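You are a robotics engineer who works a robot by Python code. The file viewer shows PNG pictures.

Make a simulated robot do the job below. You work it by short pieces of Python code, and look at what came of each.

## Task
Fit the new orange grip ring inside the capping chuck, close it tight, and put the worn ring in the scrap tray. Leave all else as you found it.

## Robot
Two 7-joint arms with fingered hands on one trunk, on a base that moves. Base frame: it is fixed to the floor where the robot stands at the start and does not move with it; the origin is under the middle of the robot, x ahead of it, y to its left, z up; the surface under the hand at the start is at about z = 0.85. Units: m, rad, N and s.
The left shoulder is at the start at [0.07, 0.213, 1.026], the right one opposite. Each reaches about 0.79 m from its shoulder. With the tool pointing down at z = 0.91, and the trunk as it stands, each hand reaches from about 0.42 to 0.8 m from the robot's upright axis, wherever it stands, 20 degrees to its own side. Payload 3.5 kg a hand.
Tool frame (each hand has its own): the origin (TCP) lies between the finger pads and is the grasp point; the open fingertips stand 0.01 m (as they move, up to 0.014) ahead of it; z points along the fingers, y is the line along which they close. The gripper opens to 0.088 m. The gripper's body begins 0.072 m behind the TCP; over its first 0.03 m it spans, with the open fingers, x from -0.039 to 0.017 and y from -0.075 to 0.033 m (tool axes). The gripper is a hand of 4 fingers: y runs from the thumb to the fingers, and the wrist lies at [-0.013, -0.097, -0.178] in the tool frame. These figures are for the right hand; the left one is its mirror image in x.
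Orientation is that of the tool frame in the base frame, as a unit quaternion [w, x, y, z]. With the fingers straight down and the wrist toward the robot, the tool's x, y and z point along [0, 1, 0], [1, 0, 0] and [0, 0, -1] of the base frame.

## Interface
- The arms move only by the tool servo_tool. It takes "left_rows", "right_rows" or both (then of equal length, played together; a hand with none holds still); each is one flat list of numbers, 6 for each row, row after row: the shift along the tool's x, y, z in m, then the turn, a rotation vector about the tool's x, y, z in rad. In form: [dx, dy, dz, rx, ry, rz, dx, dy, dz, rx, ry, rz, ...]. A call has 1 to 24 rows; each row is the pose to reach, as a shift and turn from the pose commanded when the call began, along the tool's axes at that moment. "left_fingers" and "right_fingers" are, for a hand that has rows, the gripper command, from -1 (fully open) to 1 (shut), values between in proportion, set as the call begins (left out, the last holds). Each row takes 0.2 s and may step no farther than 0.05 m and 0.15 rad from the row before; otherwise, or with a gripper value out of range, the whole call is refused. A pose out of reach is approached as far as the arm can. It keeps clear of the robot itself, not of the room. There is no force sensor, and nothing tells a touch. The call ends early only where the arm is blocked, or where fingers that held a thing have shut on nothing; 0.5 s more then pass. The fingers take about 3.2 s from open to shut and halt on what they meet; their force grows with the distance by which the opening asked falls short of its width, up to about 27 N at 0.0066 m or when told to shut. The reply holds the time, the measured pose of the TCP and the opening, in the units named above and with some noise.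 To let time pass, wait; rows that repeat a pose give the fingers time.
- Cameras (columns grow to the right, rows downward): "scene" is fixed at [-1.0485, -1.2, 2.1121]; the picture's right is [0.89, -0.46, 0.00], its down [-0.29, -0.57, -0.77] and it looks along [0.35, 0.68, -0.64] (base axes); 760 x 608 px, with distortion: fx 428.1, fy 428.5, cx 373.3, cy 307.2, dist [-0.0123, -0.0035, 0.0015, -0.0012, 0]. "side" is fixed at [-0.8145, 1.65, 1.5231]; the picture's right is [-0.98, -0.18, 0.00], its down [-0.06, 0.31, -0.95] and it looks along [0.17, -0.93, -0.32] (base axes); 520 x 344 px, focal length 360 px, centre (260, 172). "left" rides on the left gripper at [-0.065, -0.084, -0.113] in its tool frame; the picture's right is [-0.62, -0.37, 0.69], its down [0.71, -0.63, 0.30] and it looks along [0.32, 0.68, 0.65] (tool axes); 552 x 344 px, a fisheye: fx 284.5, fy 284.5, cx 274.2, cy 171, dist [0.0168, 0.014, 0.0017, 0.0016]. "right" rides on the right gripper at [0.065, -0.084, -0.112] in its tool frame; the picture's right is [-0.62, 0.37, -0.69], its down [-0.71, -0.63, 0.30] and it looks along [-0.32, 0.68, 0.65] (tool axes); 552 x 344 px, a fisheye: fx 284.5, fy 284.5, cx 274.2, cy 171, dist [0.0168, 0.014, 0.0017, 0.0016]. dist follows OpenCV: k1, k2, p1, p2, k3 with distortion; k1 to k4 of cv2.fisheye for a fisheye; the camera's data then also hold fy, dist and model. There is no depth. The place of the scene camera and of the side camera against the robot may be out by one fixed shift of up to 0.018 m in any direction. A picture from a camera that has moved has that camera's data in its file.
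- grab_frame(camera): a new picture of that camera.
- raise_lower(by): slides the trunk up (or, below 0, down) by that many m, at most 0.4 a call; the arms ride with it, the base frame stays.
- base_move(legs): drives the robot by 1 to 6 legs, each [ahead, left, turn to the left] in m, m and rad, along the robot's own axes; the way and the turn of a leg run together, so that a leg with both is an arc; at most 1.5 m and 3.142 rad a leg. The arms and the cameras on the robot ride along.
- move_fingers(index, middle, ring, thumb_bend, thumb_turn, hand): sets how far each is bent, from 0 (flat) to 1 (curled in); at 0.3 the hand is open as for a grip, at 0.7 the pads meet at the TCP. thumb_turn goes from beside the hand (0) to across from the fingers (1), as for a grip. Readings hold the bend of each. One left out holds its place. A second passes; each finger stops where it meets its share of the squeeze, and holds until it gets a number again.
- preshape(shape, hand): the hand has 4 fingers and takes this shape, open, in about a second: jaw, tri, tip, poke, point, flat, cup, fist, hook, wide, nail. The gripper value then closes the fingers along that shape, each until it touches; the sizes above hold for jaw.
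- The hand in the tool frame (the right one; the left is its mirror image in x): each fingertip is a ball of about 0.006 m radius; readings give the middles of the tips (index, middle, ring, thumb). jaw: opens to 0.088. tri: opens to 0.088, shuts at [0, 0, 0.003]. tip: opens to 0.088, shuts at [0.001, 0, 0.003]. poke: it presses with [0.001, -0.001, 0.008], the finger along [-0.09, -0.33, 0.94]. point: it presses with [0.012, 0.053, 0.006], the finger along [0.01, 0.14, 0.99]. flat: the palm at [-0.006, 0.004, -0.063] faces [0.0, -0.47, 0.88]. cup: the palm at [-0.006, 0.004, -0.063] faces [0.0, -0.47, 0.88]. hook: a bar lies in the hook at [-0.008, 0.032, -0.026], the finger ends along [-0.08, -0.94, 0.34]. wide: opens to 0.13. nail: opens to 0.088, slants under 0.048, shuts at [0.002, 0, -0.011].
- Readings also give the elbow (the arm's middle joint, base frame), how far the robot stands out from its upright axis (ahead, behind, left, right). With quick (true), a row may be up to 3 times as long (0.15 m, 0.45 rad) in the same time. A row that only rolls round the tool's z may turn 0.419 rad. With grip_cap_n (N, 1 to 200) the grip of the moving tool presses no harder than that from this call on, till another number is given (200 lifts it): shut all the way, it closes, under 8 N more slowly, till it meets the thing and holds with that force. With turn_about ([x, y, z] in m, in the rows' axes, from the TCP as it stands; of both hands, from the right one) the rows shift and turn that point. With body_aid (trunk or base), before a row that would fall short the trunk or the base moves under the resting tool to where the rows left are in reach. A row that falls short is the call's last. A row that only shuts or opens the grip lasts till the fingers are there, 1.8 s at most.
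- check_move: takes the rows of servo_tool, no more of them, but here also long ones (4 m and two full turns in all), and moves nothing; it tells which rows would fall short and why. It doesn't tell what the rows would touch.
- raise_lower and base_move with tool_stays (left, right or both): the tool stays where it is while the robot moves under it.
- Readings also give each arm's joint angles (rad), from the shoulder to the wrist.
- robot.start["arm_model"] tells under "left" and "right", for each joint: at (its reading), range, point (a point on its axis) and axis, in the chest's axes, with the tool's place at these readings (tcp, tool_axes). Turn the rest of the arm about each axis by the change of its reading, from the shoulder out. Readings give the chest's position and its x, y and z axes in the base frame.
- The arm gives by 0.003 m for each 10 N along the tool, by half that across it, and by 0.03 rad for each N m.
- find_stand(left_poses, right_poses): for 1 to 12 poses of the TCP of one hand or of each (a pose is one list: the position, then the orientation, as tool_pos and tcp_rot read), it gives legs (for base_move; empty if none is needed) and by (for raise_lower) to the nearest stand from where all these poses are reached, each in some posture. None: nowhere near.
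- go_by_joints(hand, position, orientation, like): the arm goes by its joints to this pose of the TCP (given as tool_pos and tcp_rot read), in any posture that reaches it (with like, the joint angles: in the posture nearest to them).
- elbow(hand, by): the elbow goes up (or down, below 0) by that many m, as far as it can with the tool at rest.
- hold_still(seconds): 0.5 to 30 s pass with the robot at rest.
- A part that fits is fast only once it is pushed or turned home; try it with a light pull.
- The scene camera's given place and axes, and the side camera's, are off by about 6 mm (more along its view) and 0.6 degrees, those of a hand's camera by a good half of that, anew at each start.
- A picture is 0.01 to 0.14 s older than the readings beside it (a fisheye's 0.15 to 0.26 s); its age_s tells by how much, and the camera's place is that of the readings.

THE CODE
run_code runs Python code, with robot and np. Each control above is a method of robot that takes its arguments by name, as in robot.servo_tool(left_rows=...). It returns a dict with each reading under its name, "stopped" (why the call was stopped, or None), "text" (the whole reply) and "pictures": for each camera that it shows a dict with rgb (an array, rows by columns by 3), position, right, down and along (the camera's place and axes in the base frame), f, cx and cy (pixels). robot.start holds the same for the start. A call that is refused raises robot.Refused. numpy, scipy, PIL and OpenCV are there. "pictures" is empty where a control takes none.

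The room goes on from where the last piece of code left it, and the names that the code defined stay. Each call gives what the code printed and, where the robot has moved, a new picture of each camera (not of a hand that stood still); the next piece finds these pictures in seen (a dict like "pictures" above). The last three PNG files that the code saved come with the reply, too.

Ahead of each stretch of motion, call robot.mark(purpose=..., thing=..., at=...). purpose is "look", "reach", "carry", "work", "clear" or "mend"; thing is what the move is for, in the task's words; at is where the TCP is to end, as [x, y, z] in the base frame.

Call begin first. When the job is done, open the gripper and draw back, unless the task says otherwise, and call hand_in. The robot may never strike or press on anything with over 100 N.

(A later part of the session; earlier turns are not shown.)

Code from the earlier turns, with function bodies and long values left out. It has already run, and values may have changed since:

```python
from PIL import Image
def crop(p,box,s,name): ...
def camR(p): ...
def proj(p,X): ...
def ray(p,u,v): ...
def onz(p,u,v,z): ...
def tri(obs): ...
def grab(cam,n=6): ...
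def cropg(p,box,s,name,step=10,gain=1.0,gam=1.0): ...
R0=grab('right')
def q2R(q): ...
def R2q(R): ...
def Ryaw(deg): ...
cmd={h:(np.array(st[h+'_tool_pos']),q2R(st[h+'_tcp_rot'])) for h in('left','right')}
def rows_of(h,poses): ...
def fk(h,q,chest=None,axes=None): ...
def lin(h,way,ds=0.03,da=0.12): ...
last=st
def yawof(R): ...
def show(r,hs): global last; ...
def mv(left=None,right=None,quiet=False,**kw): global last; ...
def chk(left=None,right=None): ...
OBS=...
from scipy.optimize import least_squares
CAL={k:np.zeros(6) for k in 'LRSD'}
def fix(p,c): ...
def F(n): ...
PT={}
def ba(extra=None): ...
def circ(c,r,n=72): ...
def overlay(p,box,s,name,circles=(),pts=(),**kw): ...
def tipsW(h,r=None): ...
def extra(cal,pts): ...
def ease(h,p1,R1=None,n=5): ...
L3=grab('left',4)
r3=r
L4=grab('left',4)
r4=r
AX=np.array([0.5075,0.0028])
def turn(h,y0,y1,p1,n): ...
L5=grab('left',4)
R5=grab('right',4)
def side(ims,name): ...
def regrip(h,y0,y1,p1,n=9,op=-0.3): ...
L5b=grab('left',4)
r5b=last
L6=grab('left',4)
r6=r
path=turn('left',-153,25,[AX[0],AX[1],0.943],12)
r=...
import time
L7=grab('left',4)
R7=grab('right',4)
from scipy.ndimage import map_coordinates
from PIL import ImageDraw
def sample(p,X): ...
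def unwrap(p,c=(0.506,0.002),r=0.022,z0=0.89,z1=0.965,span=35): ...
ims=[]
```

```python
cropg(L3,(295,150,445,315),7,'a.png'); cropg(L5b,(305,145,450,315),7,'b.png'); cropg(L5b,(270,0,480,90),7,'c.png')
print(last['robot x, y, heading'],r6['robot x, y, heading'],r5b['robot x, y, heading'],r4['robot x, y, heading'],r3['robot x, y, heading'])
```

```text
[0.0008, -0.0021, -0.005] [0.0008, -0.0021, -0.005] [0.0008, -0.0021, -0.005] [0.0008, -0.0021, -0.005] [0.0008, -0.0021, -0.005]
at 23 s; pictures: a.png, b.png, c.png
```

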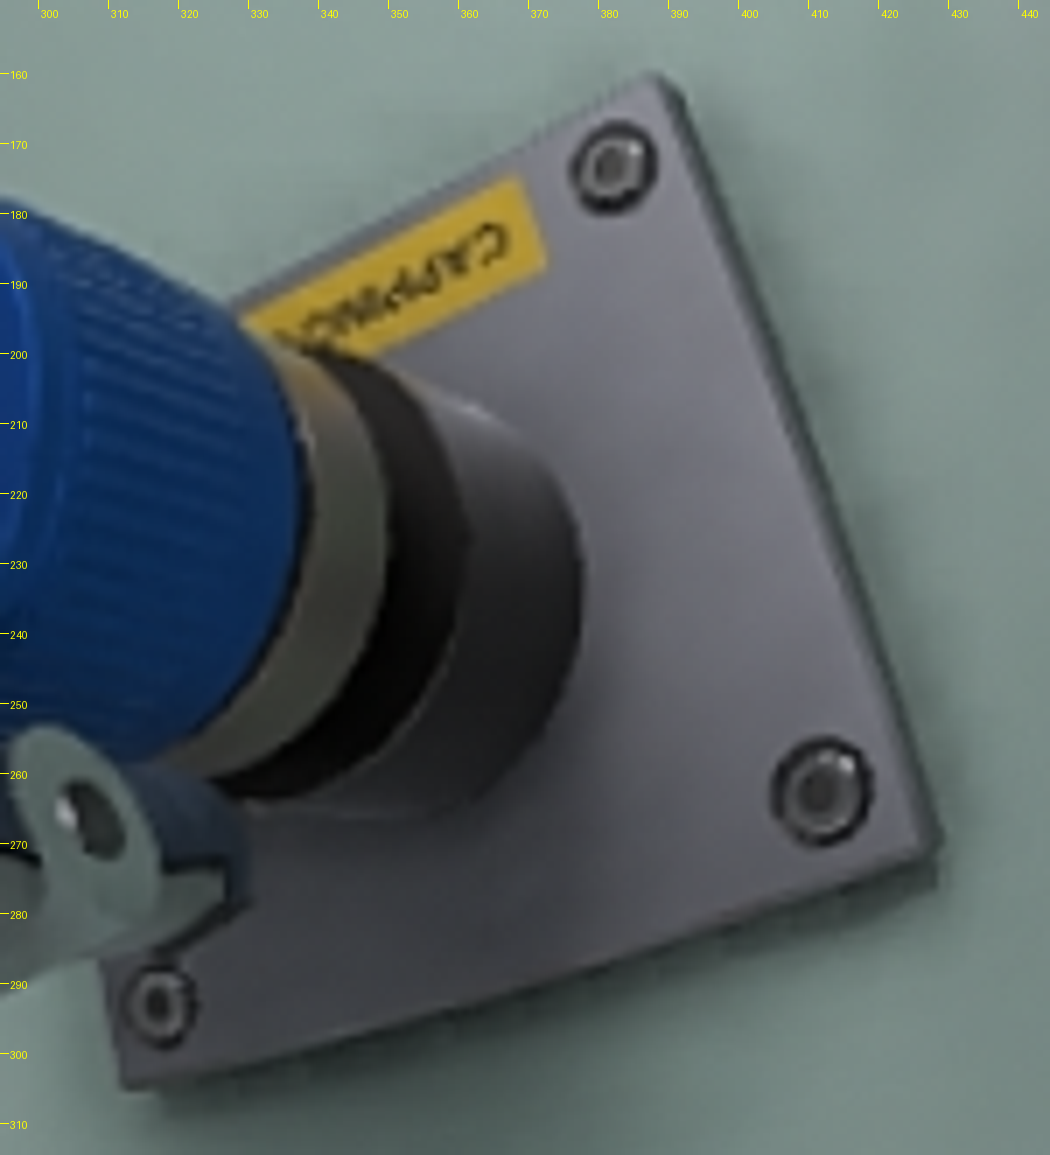

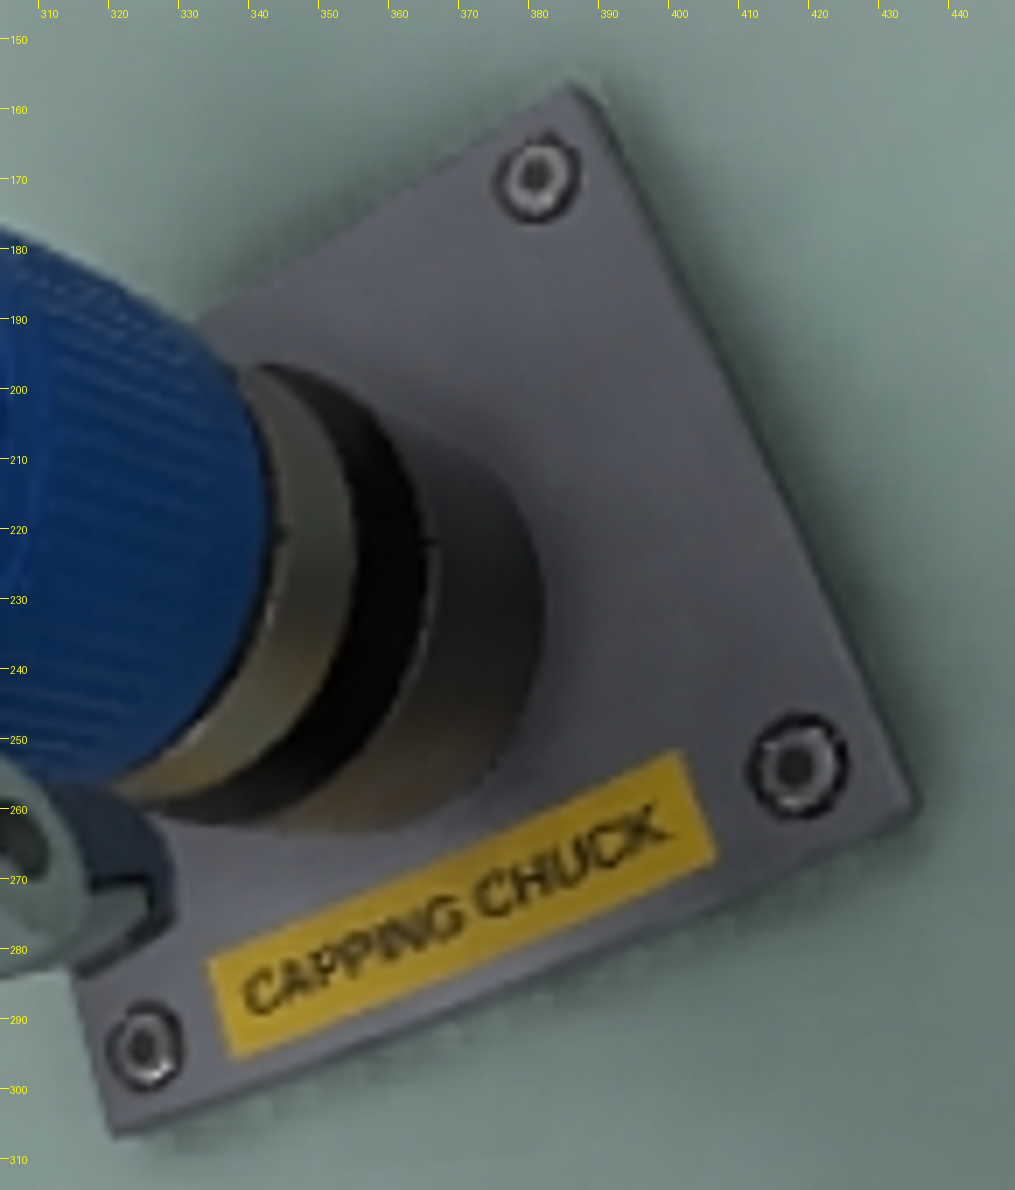

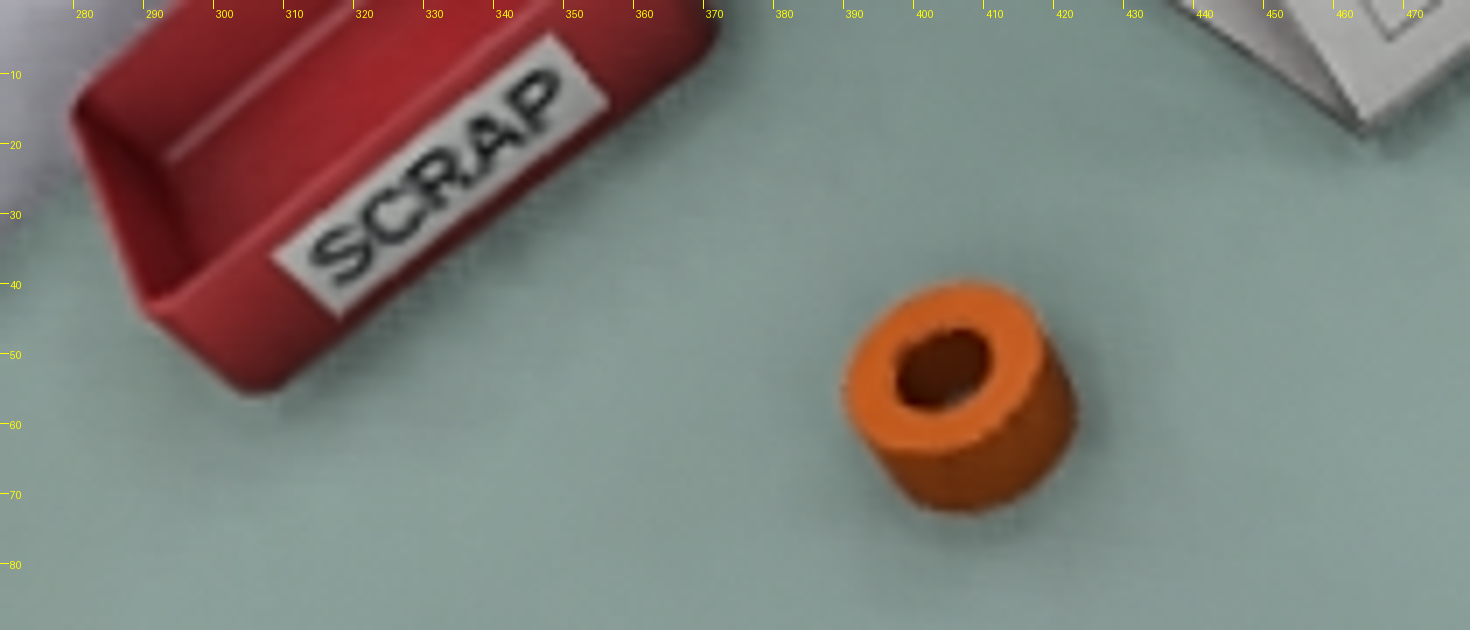

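```python
def add(n,**kw):
    for k,(u,v) in kw.items():
        OBS.setdefault(k,[]); OBS[k]=[o for o in OBS[k] if o[0]!=n]+[(n,u,v)]
add('L3',s2=(381.8,173.3),s1=(411.6,262.4),s4=(317.0,292.9),c2=(388,159.5),c1=(427.5,270.5),c4=(311.7,305.3))
add('L5b',s4=(381,169.8),s3=(418.2,253.8),s2=(325.1,294),c4=(386.3,156),c3=(435.3,259.3),c2=(320.5,307),ring=(404.3,52.2),tnl=(291.5,44))
DP={}
def F(n):
    q=fix(globals()[n],CAL[n[0]])
    return fix(q,DP[n]) if n in DP else q
def ba(extra=None,verbose=True):
    keys=list(OBS); views=sorted({o[0] for k in keys for o in OBS[k] if o[0][0] in 'LR'})
    x0=list(np.concatenate([CAL[k] for k in 'LRSD']))
    for k in keys: x0+=list(PT[k] if k in PT else onz(globals()[OBS[k][0][0]],*OBS[k][0][1:3],0.87))
    n0=len(x0); x0+=[0]*(6*len(views))
    def res(x):
        cal={k:x[6*i:6*i+6] for i,k in enumerate('LRSD')}; out=[]
        pts={k:x[24+3*j:27+3*j] for j,k in enumerate(keys)}
        cams={}
        for k in keys:
            for n,u,v in OBS[k]:
                if n not in cams:
                    cams[n]=fix(globals()[n],cal[n[0]])
                    if n in views:
                        d=x[n0+6*views.index(n):][:6]; cams[n]=fix(cams[n],d); out+=list(d[:3]/0.0008)+list(d[3:]/0.003)
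                out+=list((proj(cams[n],pts[k])[0]-[u,v])/(1.0 if k[0]=='t' and k!='top' else 0.4))
        for k in 'LR': out+=list(cal[k][:3]/0.003)+list(cal[k][3:]/0.006)
        for k in 'SD': out+=list(cal[k][:3]/0.012)+list(cal[k][3:]/0.01)
        for g in (['s1','s2','s3','s4'],['c1','c2','c3','c4']):
            out+=[(pts[k][2]-pts[g[0]][2])/0.0002 for k in g[1:]]
        if extra: out+=extra(cal,pts)
        return np.array(out)
    s=least_squares(res,x0,x_scale=0.01)
    sd=np.sqrt(np.diag(np.linalg.inv(s.jac.T@s.jac)))
    for i,k in enumerate('LRSD'): CAL[k]=s.x[6*i:6*i+6]; print(k,(CAL[k][:3]*1e3).round(1),np.degrees(CAL[k][3:]).round(2),(sd[6*i:6*i+3]*1e3).round(1))
    for i,n in enumerate(views): DP[n]=s.x[n0+6*i:][:6]; print(n,(camR(globals()[n]).T@DP[n][:3]*1e3).round(1),np.degrees(camR(globals()[n]).T@DP[n][3:]).round(2))
    for j,k in enumerate(keys):
        PT[k]=s.x[24+3*j:27+3*j]
        print(k,PT[k].round(4),(sd[24+3*j:27+3*j]*1e3).round(1),' '.join(n+str((proj(F(n),PT[k])[0]-[u,v]).round(1)) for n,u,v in OBS[k]) if verbose else '')
    print('plate middle',np.mean([PT[k] for k in['s1','s2','s3','s4']],0))
ba(extra)
```

```text
L [-2.6  0.9 -5.4] [-0.39  0.71 -0.06] [0.6 0.8 0.9]
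R [ 2.1 -3.2  0.3] [-0.09 -0.08  0.13] [2.1 1.9 1.7]
S [ 2.2 -1.1  5.1] [ 0.04 -0.11  0.2 ] [10.4 10.5 11.1]
D [-2.4 -1.7  4.9] [ 0.02 -0.04  0.09] [10.7 10.4 11.4]
L0 [-0.1 -0.5 -0.2] [-0.09  0.03  0.03]
L1 [ 0.3  0.9 -0.4] [ 0.17 -0.01  0.14]
L2 [-0.   0.2  0.4] [0.09 0.01 0.05]
L3 [-0.1  0.3 -0.3] [ 0.04 -0.02 -0.17]
L5b [-0.3 -0.9  0.3] [-0.08 -0.01 -0.03]
R0 [0.2 0.1 0.2] [ 0.03  0.02 -0.03]
top [0.5055 0.0045 0.9549] [0.6 0.7 1.2] L0[ 0.1 -0. ] L1[0.  0.5] S0[-0.1  0.2] L2[-0.2 -0. ]
s1 [0.5335 0.0499 0.8616] [0.6 0.6 1.2] L0[0.2 0.1] L1[0.1 0. ] L2[-0.2 -0.2] L3[0.2 0.2]
s2 [0.4634 0.0374 0.8615] [0.6 0.6 1.2] L0[ 0. -0.] L1[0.2 0.1] L2[-0.1  0. ] L3[-0.1  0.1] L5b[-0.2  0. ]
s3 [ 0.4775 -0.0426  0.8616] [0.6 0.7 1.3] L0[0.  0.2] L1[ 0.3 -0. ] L5b[ 0.1 -0.2]
ring [ 0.6405 -0.0869  0.8654] [1.3 1.  1.6] L0[0.1 0.3] L1[-0.2 -0. ] R0[-0.1  0.1] S0[0.1 0.1] L5b[-0.  -0.2]
c3 [ 0.4708 -0.0529  0.8596] [0.7 0.7 1.3] L0[-0.2 -0.2] L1[0. 0.] R0[-0.4  0.5] S0[ 0.2 -0.3] D0[-0.4  0.3] L5b[-0.1 -0.2]
c2 [0.4531 0.0443 0.8596] [0.6 0.6 1.3] L0[-0.  -0.1] L1[-0.4 -0.5] S0[ 0.3 -0.2] D0[-0.2 -0.1] L2[ 0.2 -0. ] L3[ 0.3 -0. ] L5b[-0.   0.3]
c1 [0.5405 0.0596 0.8596] [0.6 0.6 1.3] L0[ 0.1 -0.1] L1[-0.1  0.2] D0[ 0.5 -0.2] L2[0.3 0.1] L3[-0.2 -0.1]
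c4 [ 0.5571 -0.0373  0.8597] [0.7 0.7 1.3] R0[ 0.6 -0.7] S0[-0.5  0.2] L2[0.3 0.4] L3[-0.1 -0.4] L5b[0.4 0.4]
tnl [0.7338 0.0195 0.8812] [3.  1.6 2.7] L0[-0.9  0.1] R0[-1.2  1.6] L5b[-0.6 -1. ]
tnr [ 0.7475 -0.0848  0.8809] [3.8 1.8 3.7] L0[-0.1 -0.1] R0[-0.1  0.1]
tfr [ 0.8302 -0.0754  0.8797] [5.1 2.1 4.2] L0[-0.2 -0.2] R0[-0.2  0.2]
s4 [ 0.5474 -0.0302  0.8615] [0.7 0.7 1.2] L2[-0.1 -0.3] R0[ 0.2 -0.2] L3[-0.   0.1] L5b[-0.  0.]
plate middle [0.50545663 0.00362257 0.8615461 ]
at 23 s; pictures: none, as the robot has not moved
```

```python
AX=np.array([0.507,0.0043])
def turn(h,y0,y1,p1,n):
    p0=cmd[h][0]; w=np.ones(n); w[0]=.45; w[1]=.85; w[-2]=.6; w[-1]=.12; s=np.cumsum(w)/w.sum()
    return [(p0+(np.array(p1)-p0)*t,Ryaw(y0+(y1-y0)*t)) for t in s]
def stroke(zg,rise=0.003):
    r0=regrip('left',25,-153,[AX[0],AX[1],zg],n=11,op=-0.25)
    a=grab('left',4)
    path=turn('left',-153,25,[AX[0],AX[1],zg+rise],13)
    assert chk(left=path)
    r=mv(left=path); print('rise mm',(r['left_tool_pos'][2]-r0['left_tool_pos'][2])*1e3)
    return a,grab('left',4)
L8,L9=stroke(0.9405); R9=grab('right',4)
side([cropg(p,(240,160,390,280),5,None,gam=0.7) for p in (L7,L9)],'a.png')
side([cropg(p,(240,160,390,280),5,None,gam=0.7) for p in (L4,L8)],'c.png')
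side([cropg(p,(0,15,60,135),8,None) for p in (R0,R7,R9)],'b.png')
```

```text
open 0.0561 24.1
every row is in reach
t 28.6 stopped None chest [0.0029, -0.0003, 1.0252]
left pos [0.5055, 0.006, 0.9408] err mm [-1.5  1.7  0.3] yaw -152.9 roterr deg [0.02 0.26 0.07] open 0.0339 
  bend [0.53, 0.52, 0.99, 0.55, 1.0] tips [[-0.0074, 0.0252, 0.0027], [0.008, 0.0252, 0.0037], [0.0209, -0.0058, -0.0514], [-0.0012, -0.0249, 0.002]] 
  q [2.079, -0.054, 0.667, 0.836, -0.136, -1.735, -2.012] elbow [0.3379, 0.1817, 1.1456]
every row is in reach
t 31.6 stopped None chest [0.0039, -0.0015, 1.0256]
left pos [0.5069, 0.0004, 0.9416] err mm [-0.1 -3.9 -1.9] yaw 24.5 roterr deg [-0.25  0.03 -0.5 ] open 0.0331 
  bend [0.53, 0.52, 1.0, 0.55, 0.99] tips [[-0.0077, 0.0248, 0.0035], [0.0075, 0.0255, 0.0039], [0.0209, -0.0031, -0.0548], [-0.0031, -0.0252, 0.0034]] 
  q [2.459, -0.129, 1.023, 1.602, 1.232, -0.295, 0.445] elbow [0.2658, 0.1494, 1.2389]
rise mm 0.8000000000000229
at 32 s; pictures: scene, side, a.png, c.png, b.png
```

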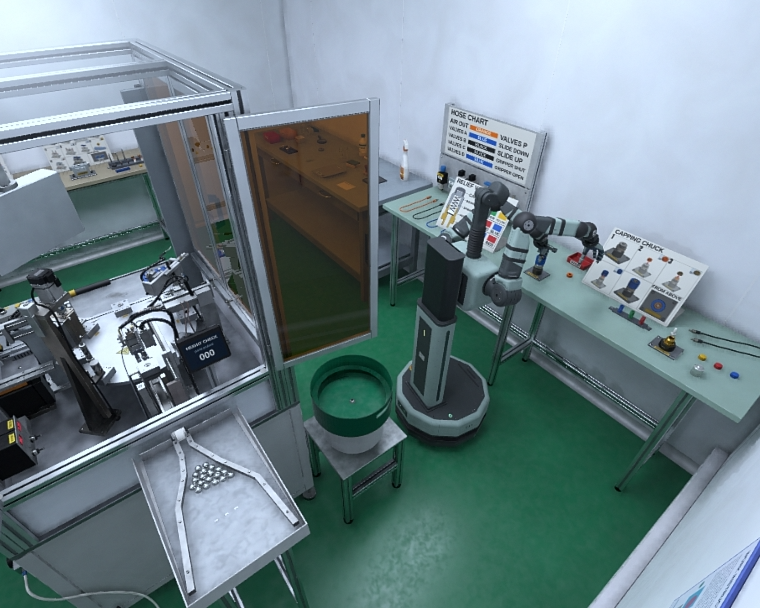

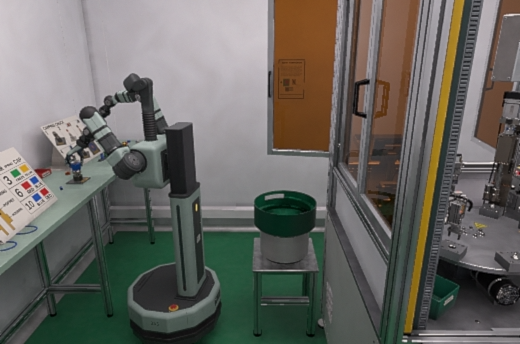

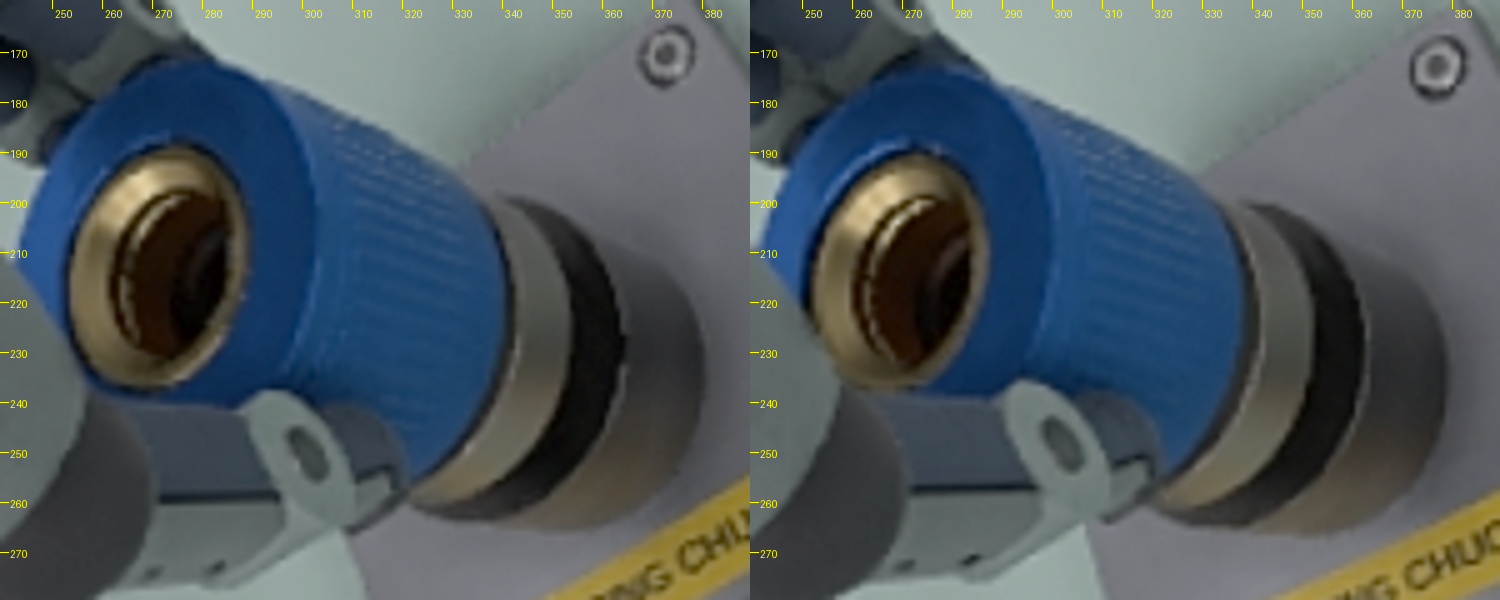

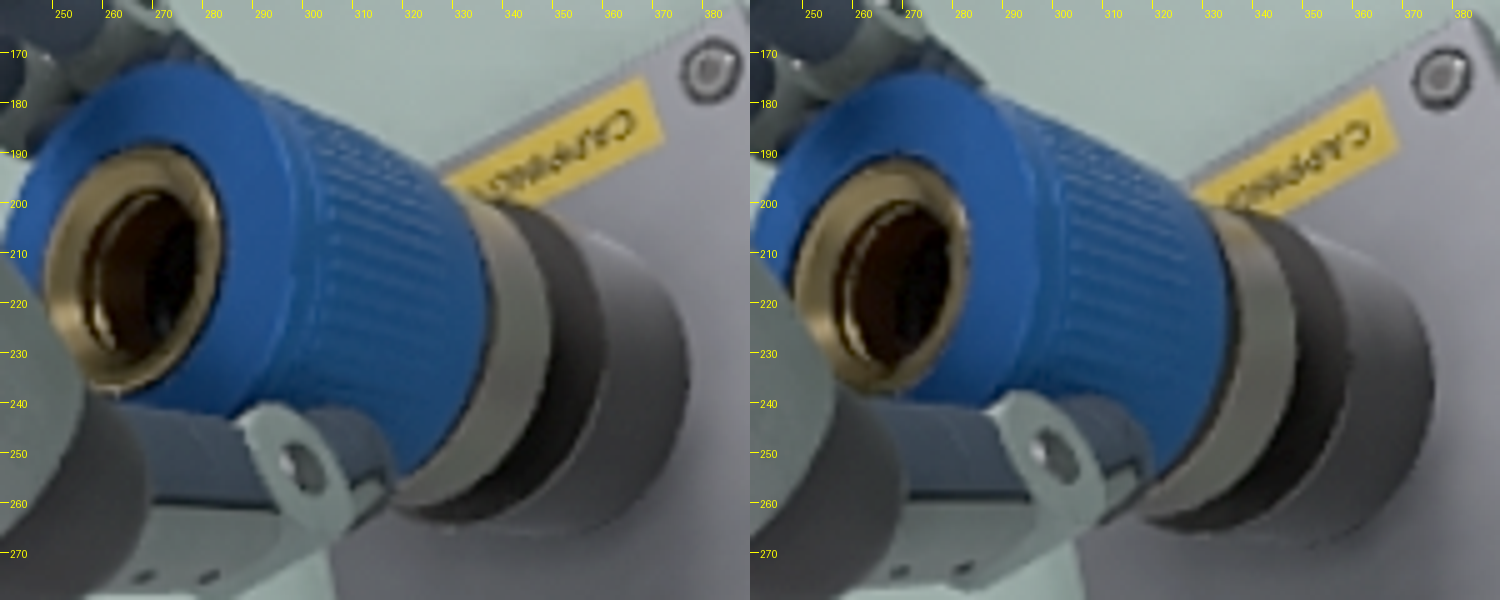

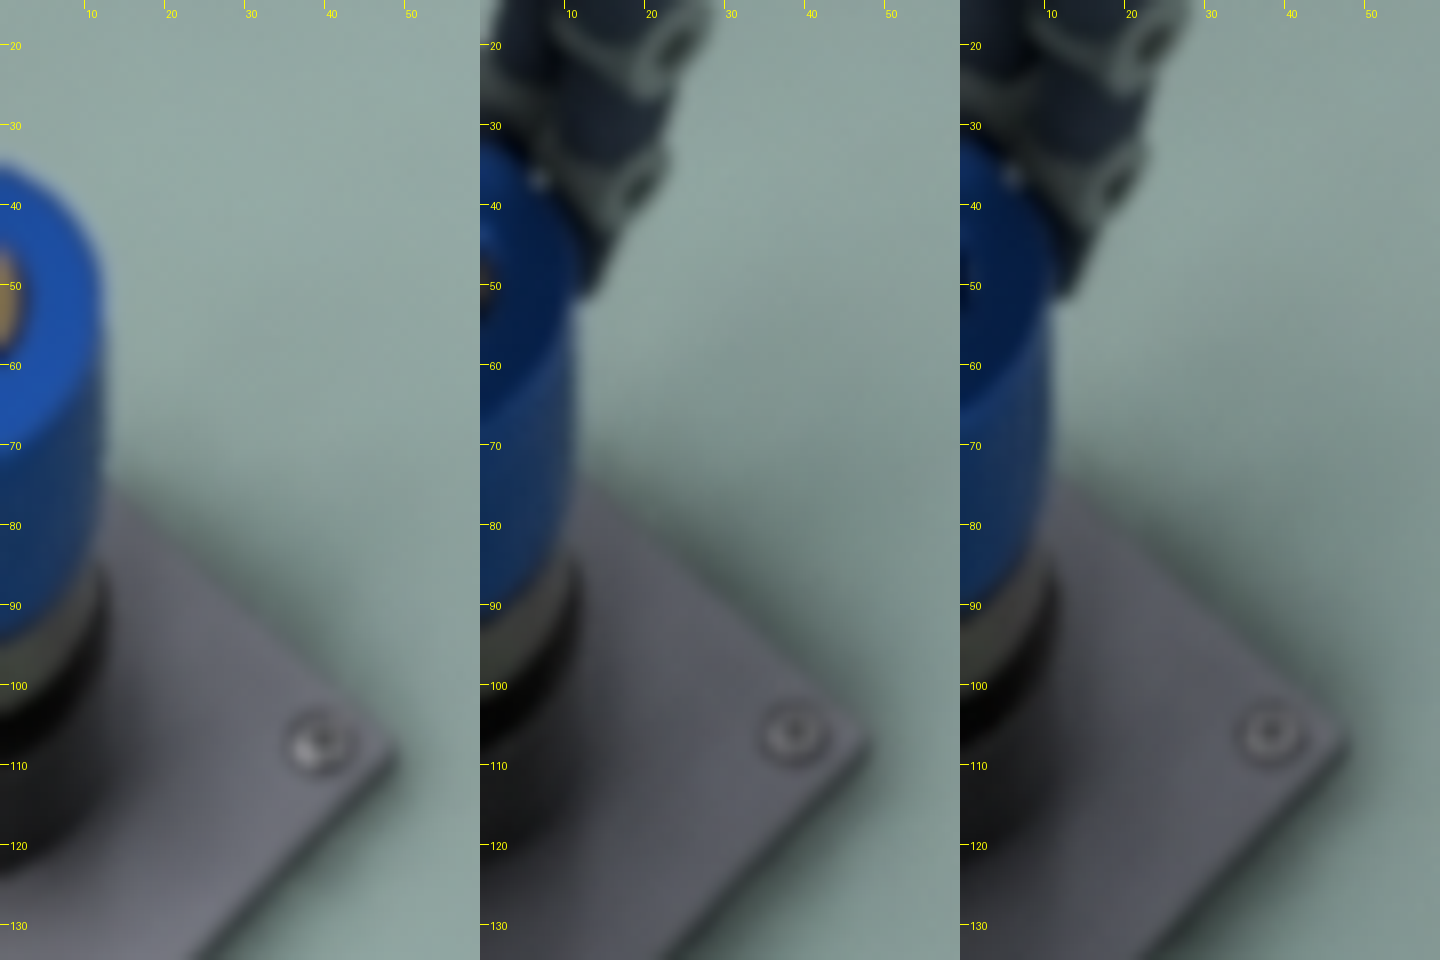

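```python
AXT=np.array([0.506,0.003]); AX=np.array([0.5074,0.003])
def orbit(h,y0,y1,dz,n,k=0.7):
    off=(np.array(last[h+'_tool_pos'][:2])-AXT)*k; p0=cmd[h][0]
    w=np.ones(n); w[0]=.45; w[1]=.85; w[-2]=.6; w[-1]=.12; s=np.cumsum(w)/w.sum(); out=[]
    for t in s:
        a=np.radians((y1-y0)*t); M=np.array([[np.cos(a),-np.sin(a)],[np.sin(a),np.cos(a)]])
        out.append((p0+np.r_[M@off-off,dz*t],Ryaw(y0+(y1-y0)*t)))
    return out
def stroke(zg,rise=0.003):
    r0=regrip('left',25,-153,[AX[0],AX[1],zg],n=11,op=-0.25)
    a=grab('left',4)
    path=orbit('left',-153,25,rise,13)
    assert chk(left=path)
    r=mv(left=path); print('rise mm',(r['left_tool_pos'][2]-r0['left_tool_pos'][2])*1e3)
    return a,grab('left',4)
L10,L11=stroke(0.9412); R11=grab('right',4)
side([cropg(p,(240,160,390,280),5,None,gam=0.7) for p in (L9,L11)],'a.png')
side([cropg(p,(0,15,60,135),8,None) for p in (R0,R9,R11)],'b.png')
```

```text
open 0.0584 33.1
every row is in reach
t 37.4 stopped None chest [0.0031, -0.0012, 1.0248]
left pos [0.5062, 0.0029, 0.942] err mm [-1.2 -0.1  0.8] yaw -153.1 roterr deg [ 0.14 -0.22 -0.09] open 0.0333 
  bend [0.53, 0.52, 0.99, 0.55, 1.0] tips [[-0.0069, 0.0236, 0.003], [0.0078, 0.0254, 0.003], [0.0214, -0.0065, -0.051], [-0.0016, -0.0259, 0.0028]] 
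  q [2.079, -0.054, 0.668, 0.834, -0.15, -1.733, -1.998] elbow [0.3413, 0.1785, 1.1497]
every row is in reach
t 40.5 stopped None chest [0.0039, -0.0012, 1.0246]
left pos [0.507, 0.0016, 0.943] err mm [-0.1 -1.5 -1.2] yaw 24.7 roterr deg [-0.04  0.16 -0.35] open 0.0319 
  bend [0.53, 0.53, 1.0, 0.55, 0.99] tips [[-0.0083, 0.0232, 0.0031], [0.0066, 0.0255, 0.0035], [0.0215, -0.0024, -0.0549], [-0.0031, -0.025, 0.0029]] 
  q [2.466, -0.14, 1.007, 1.593, 1.222, -0.311, 0.442] elbow [0.267, 0.1488, 1.2441]
rise mm 1.0000000000000009
at 41 s; pictures: scene, side, a.png, b.png
```

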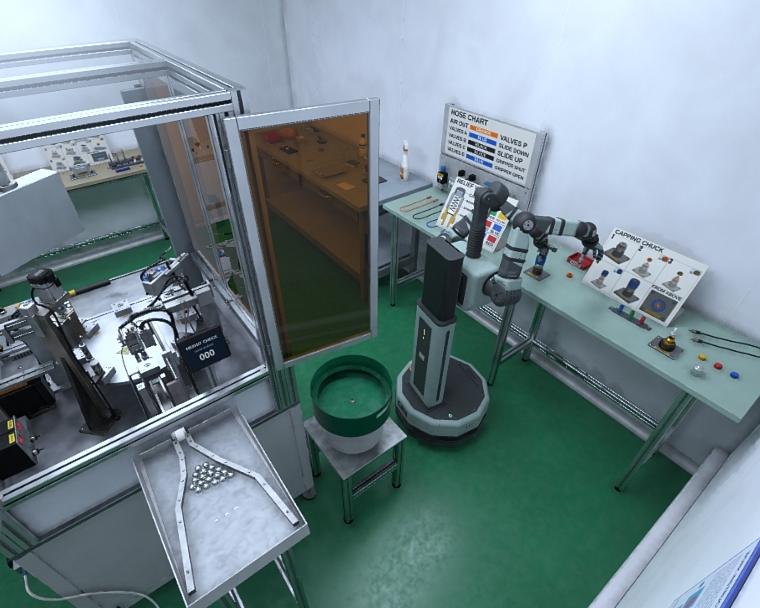

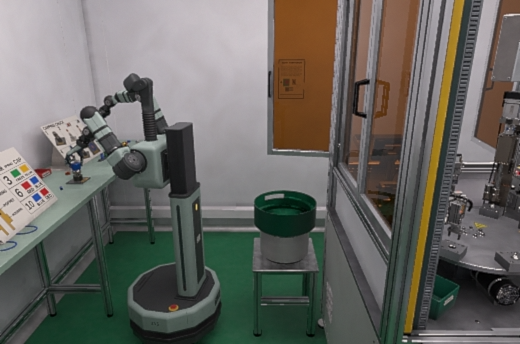

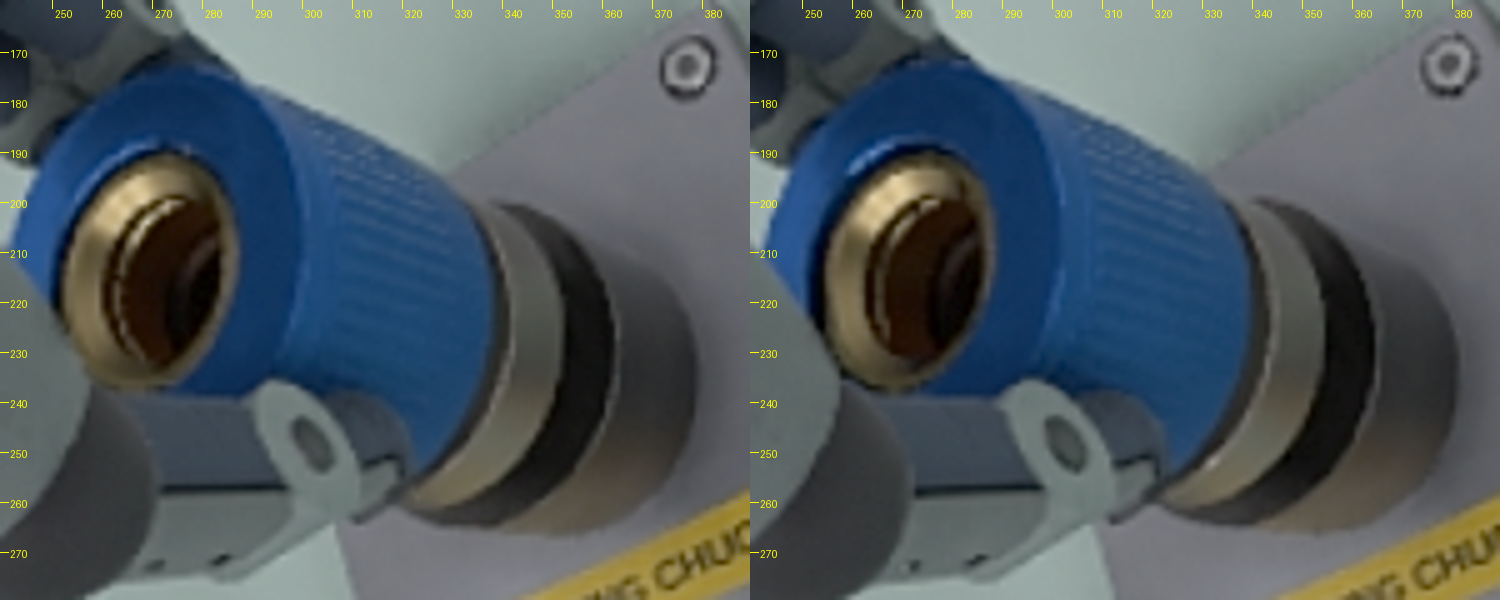

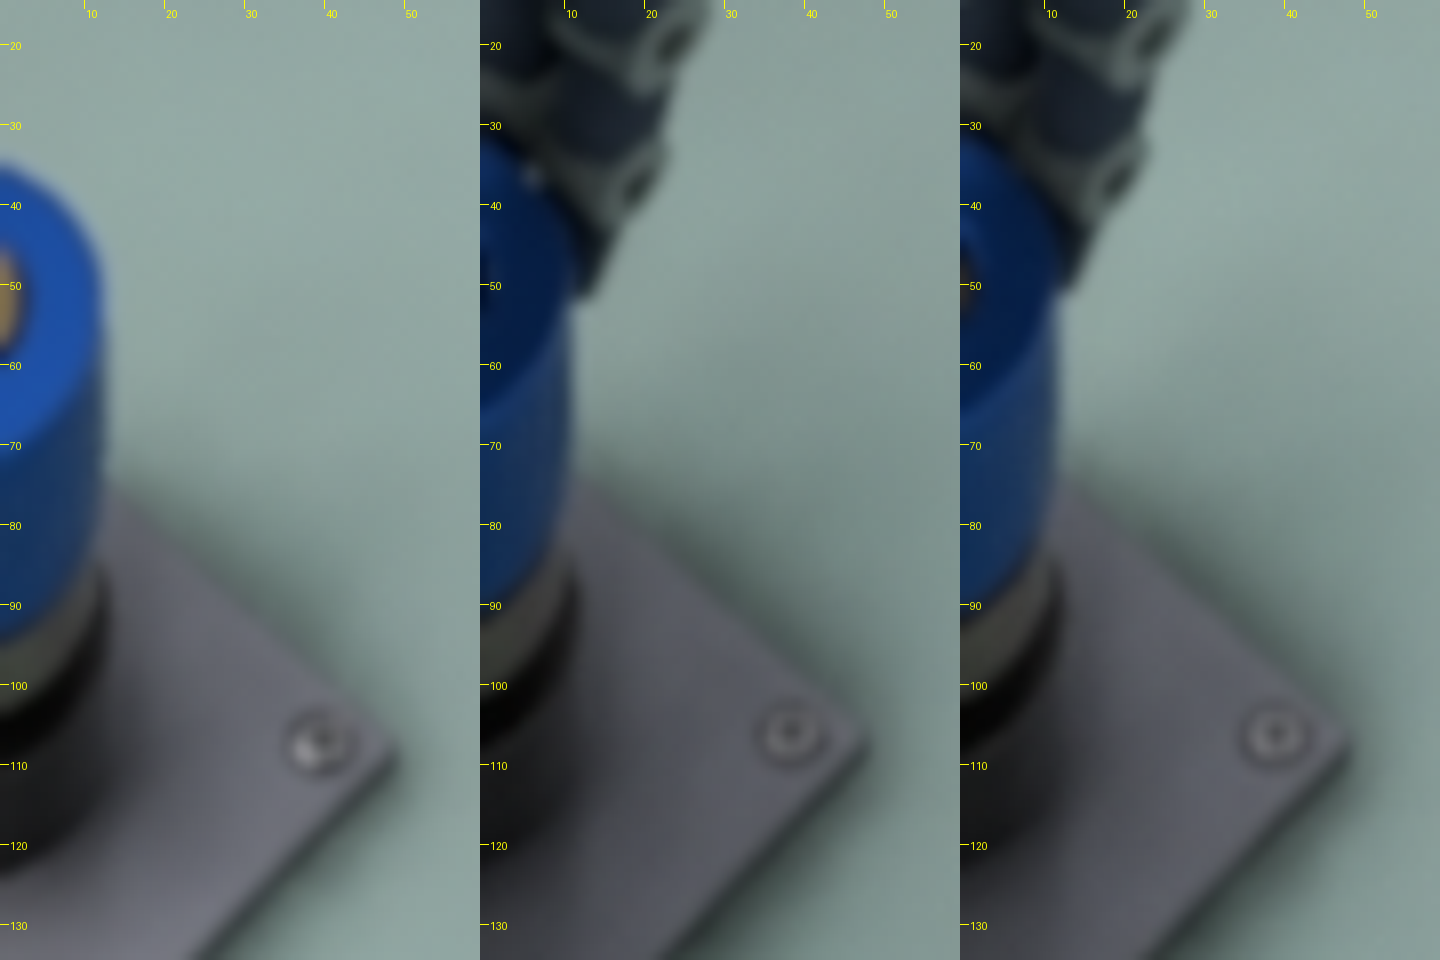

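```python
def stroke(zg,rise=0.0035):
    r0=regrip('left',25,-153,[AX[0],AX[1],zg],n=11,op=-0.25)
    a=grab('left',4)
    path=orbit('left',-153,25,rise,13)
    assert chk(left=path)
    r=mv(left=path); d=(r['left_tool_pos'][2]-r0['left_tool_pos'][2])*1e3; print('rise mm',d)
    return a,grab('left',4),d
nst=4; pics=[L11]
for zg in (0.942,0.9427):
    La,Lb,d=stroke(zg); nst+=1; pics.append(Lb)
    if d>1.9: break
print(nst)
Rb=grab('right',4)
side([cropg(p,(240,160,390,280),4,None,gam=0.7) for p in pics],'a.png')
side([cropg(p,(0,15,60,135),8,None) for p in (R0,R11,Rb)],'b.png')
```

```text
open 0.0542 42.1
every row is in reach
t 46.4 stopped None chest [0.0042, -0.0004, 1.0257]
left pos [0.5056, 0.0024, 0.9431] err mm [-1.8 -0.6  1.1] yaw -152.8 roterr deg [-0.2   0.12  0.17] open 0.0343 
  bend [0.53, 0.53, 0.99, 0.55, 1.0] tips [[-0.0082, 0.0241, 0.0036], [0.0078, 0.0253, 0.0031], [0.0219, -0.0061, -0.0512], [-0.0006, -0.0263, 0.0023]] 
  q [2.079, -0.052, 0.675, 0.831, -0.147, -1.738, -1.998] elbow [0.3375, 0.1788, 1.1492]
every row is in reach
t 49.3 stopped None chest [0.0029, -0.0024, 1.025]
left pos [0.5055, 0.0015, 0.9448] err mm [-2.5 -2.3 -0.7] yaw 24.3 roterr deg [-0.06 -0.1  -0.66] open 0.0327 
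  bend [0.53, 0.53, 1.0, 0.55, 0.99] tips [[-0.0076, 0.0242, 0.0032], [0.0068, 0.0249, 0.0024], [0.0207, -0.0037, -0.0555], [-0.0024, -0.0261, 0.0028]] 
  q [2.471, -0.133, 1.014, 1.6, 1.225, -0.307, 0.44] elbow [0.2604, 0.1516, 1.2423]
rise mm 1.6999999999999238
open 0.0572 50.8
every row is in reach
t 54.8 stopped None chest [0.0026, -0.0002, 1.0244]
left pos [0.5062, 0.0026, 0.9432] err mm [-1.2 -0.4  0.5] yaw -152.9 roterr deg [-0.22 -0.14  0.07] open 0.0357 
  bend [0.53, 0.52, 0.98, 0.55, 1.0] tips [[-0.0072, 0.0247, 0.0027], [0.0077, 0.0255, 0.0027], [0.0208, -0.0068, -0.0503], [-0.0009, -0.0255, 0.0016]] 
  q [2.077, -0.049, 0.675, 0.831, -0.168, -1.738, -1.979] elbow [0.3383, 0.1808, 1.1494]
every row is in reach
t 57.9 stopped None chest [0.0054, -0.0024, 1.0266]
left pos [0.5064, 0.0001, 0.9453] err mm [-0.7 -3.5 -0.9] yaw 24.5 roterr deg [ 0.22  0.13 -0.5 ] open 0.0334 
  bend [0.53, 0.52, 1.0, 0.55, 0.99] tips [[-0.0079, 0.0253, 0.0033], [0.0066, 0.0258, 0.0029], [0.0207, -0.0042, -0.0555], [-0.0022, -0.0257, 0.0034]] 
  q [2.48, -0.143, 0.997, 1.6, 1.206, -0.321, 0.45] elbow [0.2571, 0.1471, 1.246]
rise mm 2.0999999999999908
6
at 58 s; pictures: scene, side, a.png, b.png
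```

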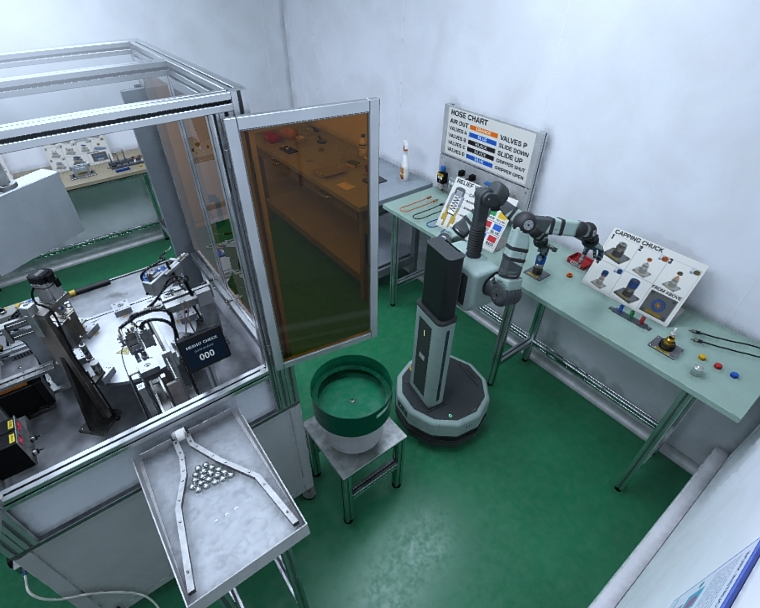

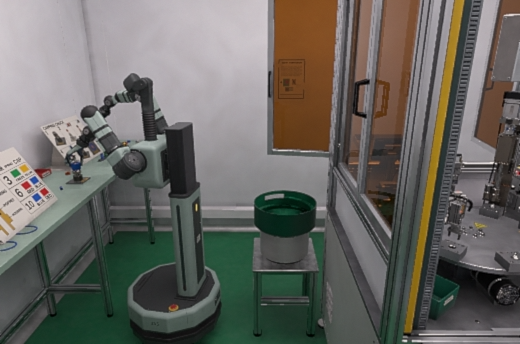

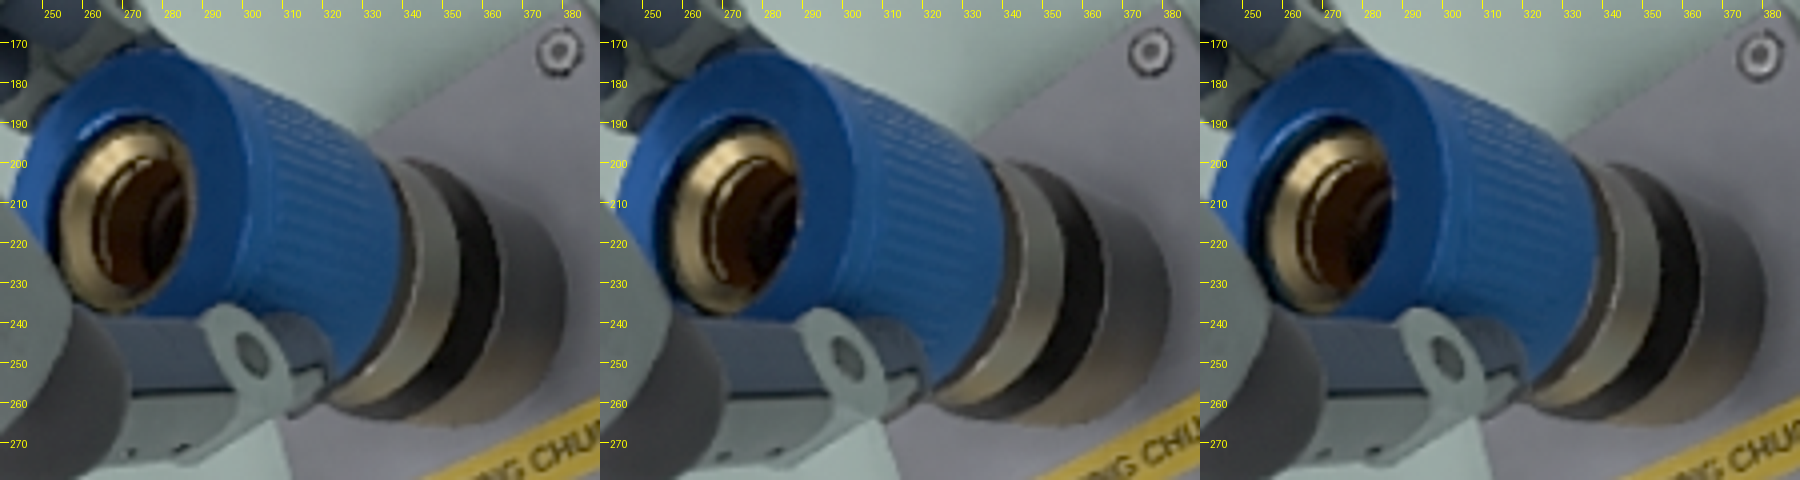

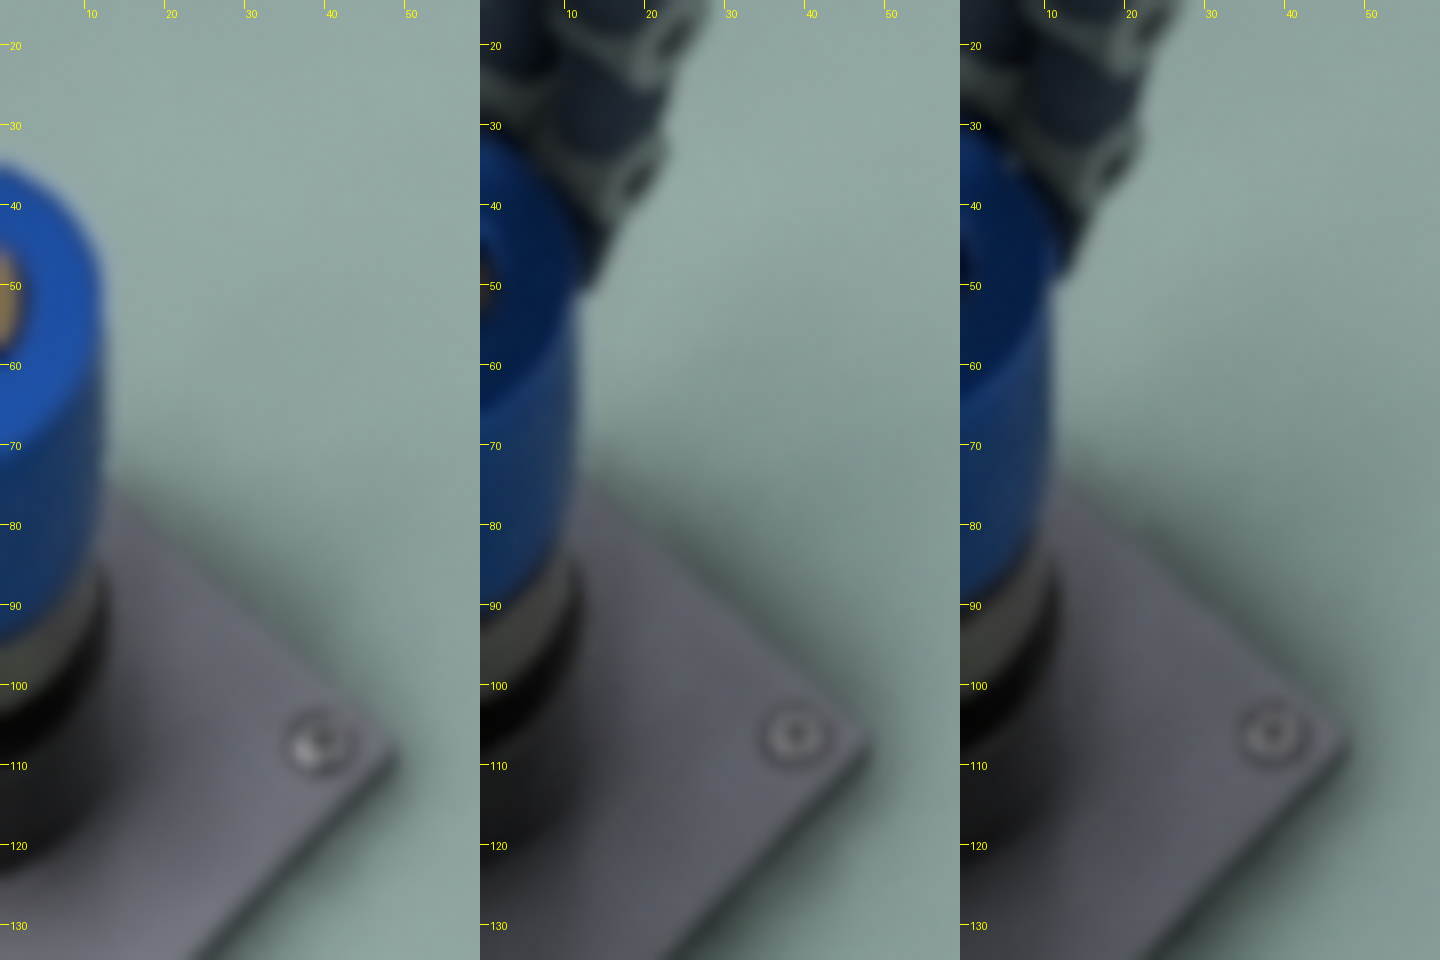

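```python
Lprev=Lb; rprev=last
r=mv(left=ease('left',[0.5073,0.0018,0.950],n=3))
Lb=grab('left',4)
side([cropg(p,(240,160,390,280),5,None,gam=0.7) for p in (Lprev,Lb)],'a.png')
```

```text
t 58.8 stopped None chest [0.0044, -0.002, 1.0263]
left pos [0.5067, -0.0004, 0.945] err mm [-0.6 -2.2 -5. ] yaw 24.9 roterr deg [ 0.15  0.45 -0.09] open 0.0331 
  bend [0.53, 0.52, 1.0, 0.55, 0.99] tips [[-0.0079, 0.0253, 0.0033], [0.0075, 0.0259, 0.0036], [0.0207, -0.0042, -0.0555], [-0.0022, -0.0257, 0.0034]] 
  q [2.482, -0.148, 0.998, 1.592, 1.21, -0.332, 0.447] elbow [0.2587, 0.1436, 1.2468]
at 59 s; pictures: scene, side, a.png
```

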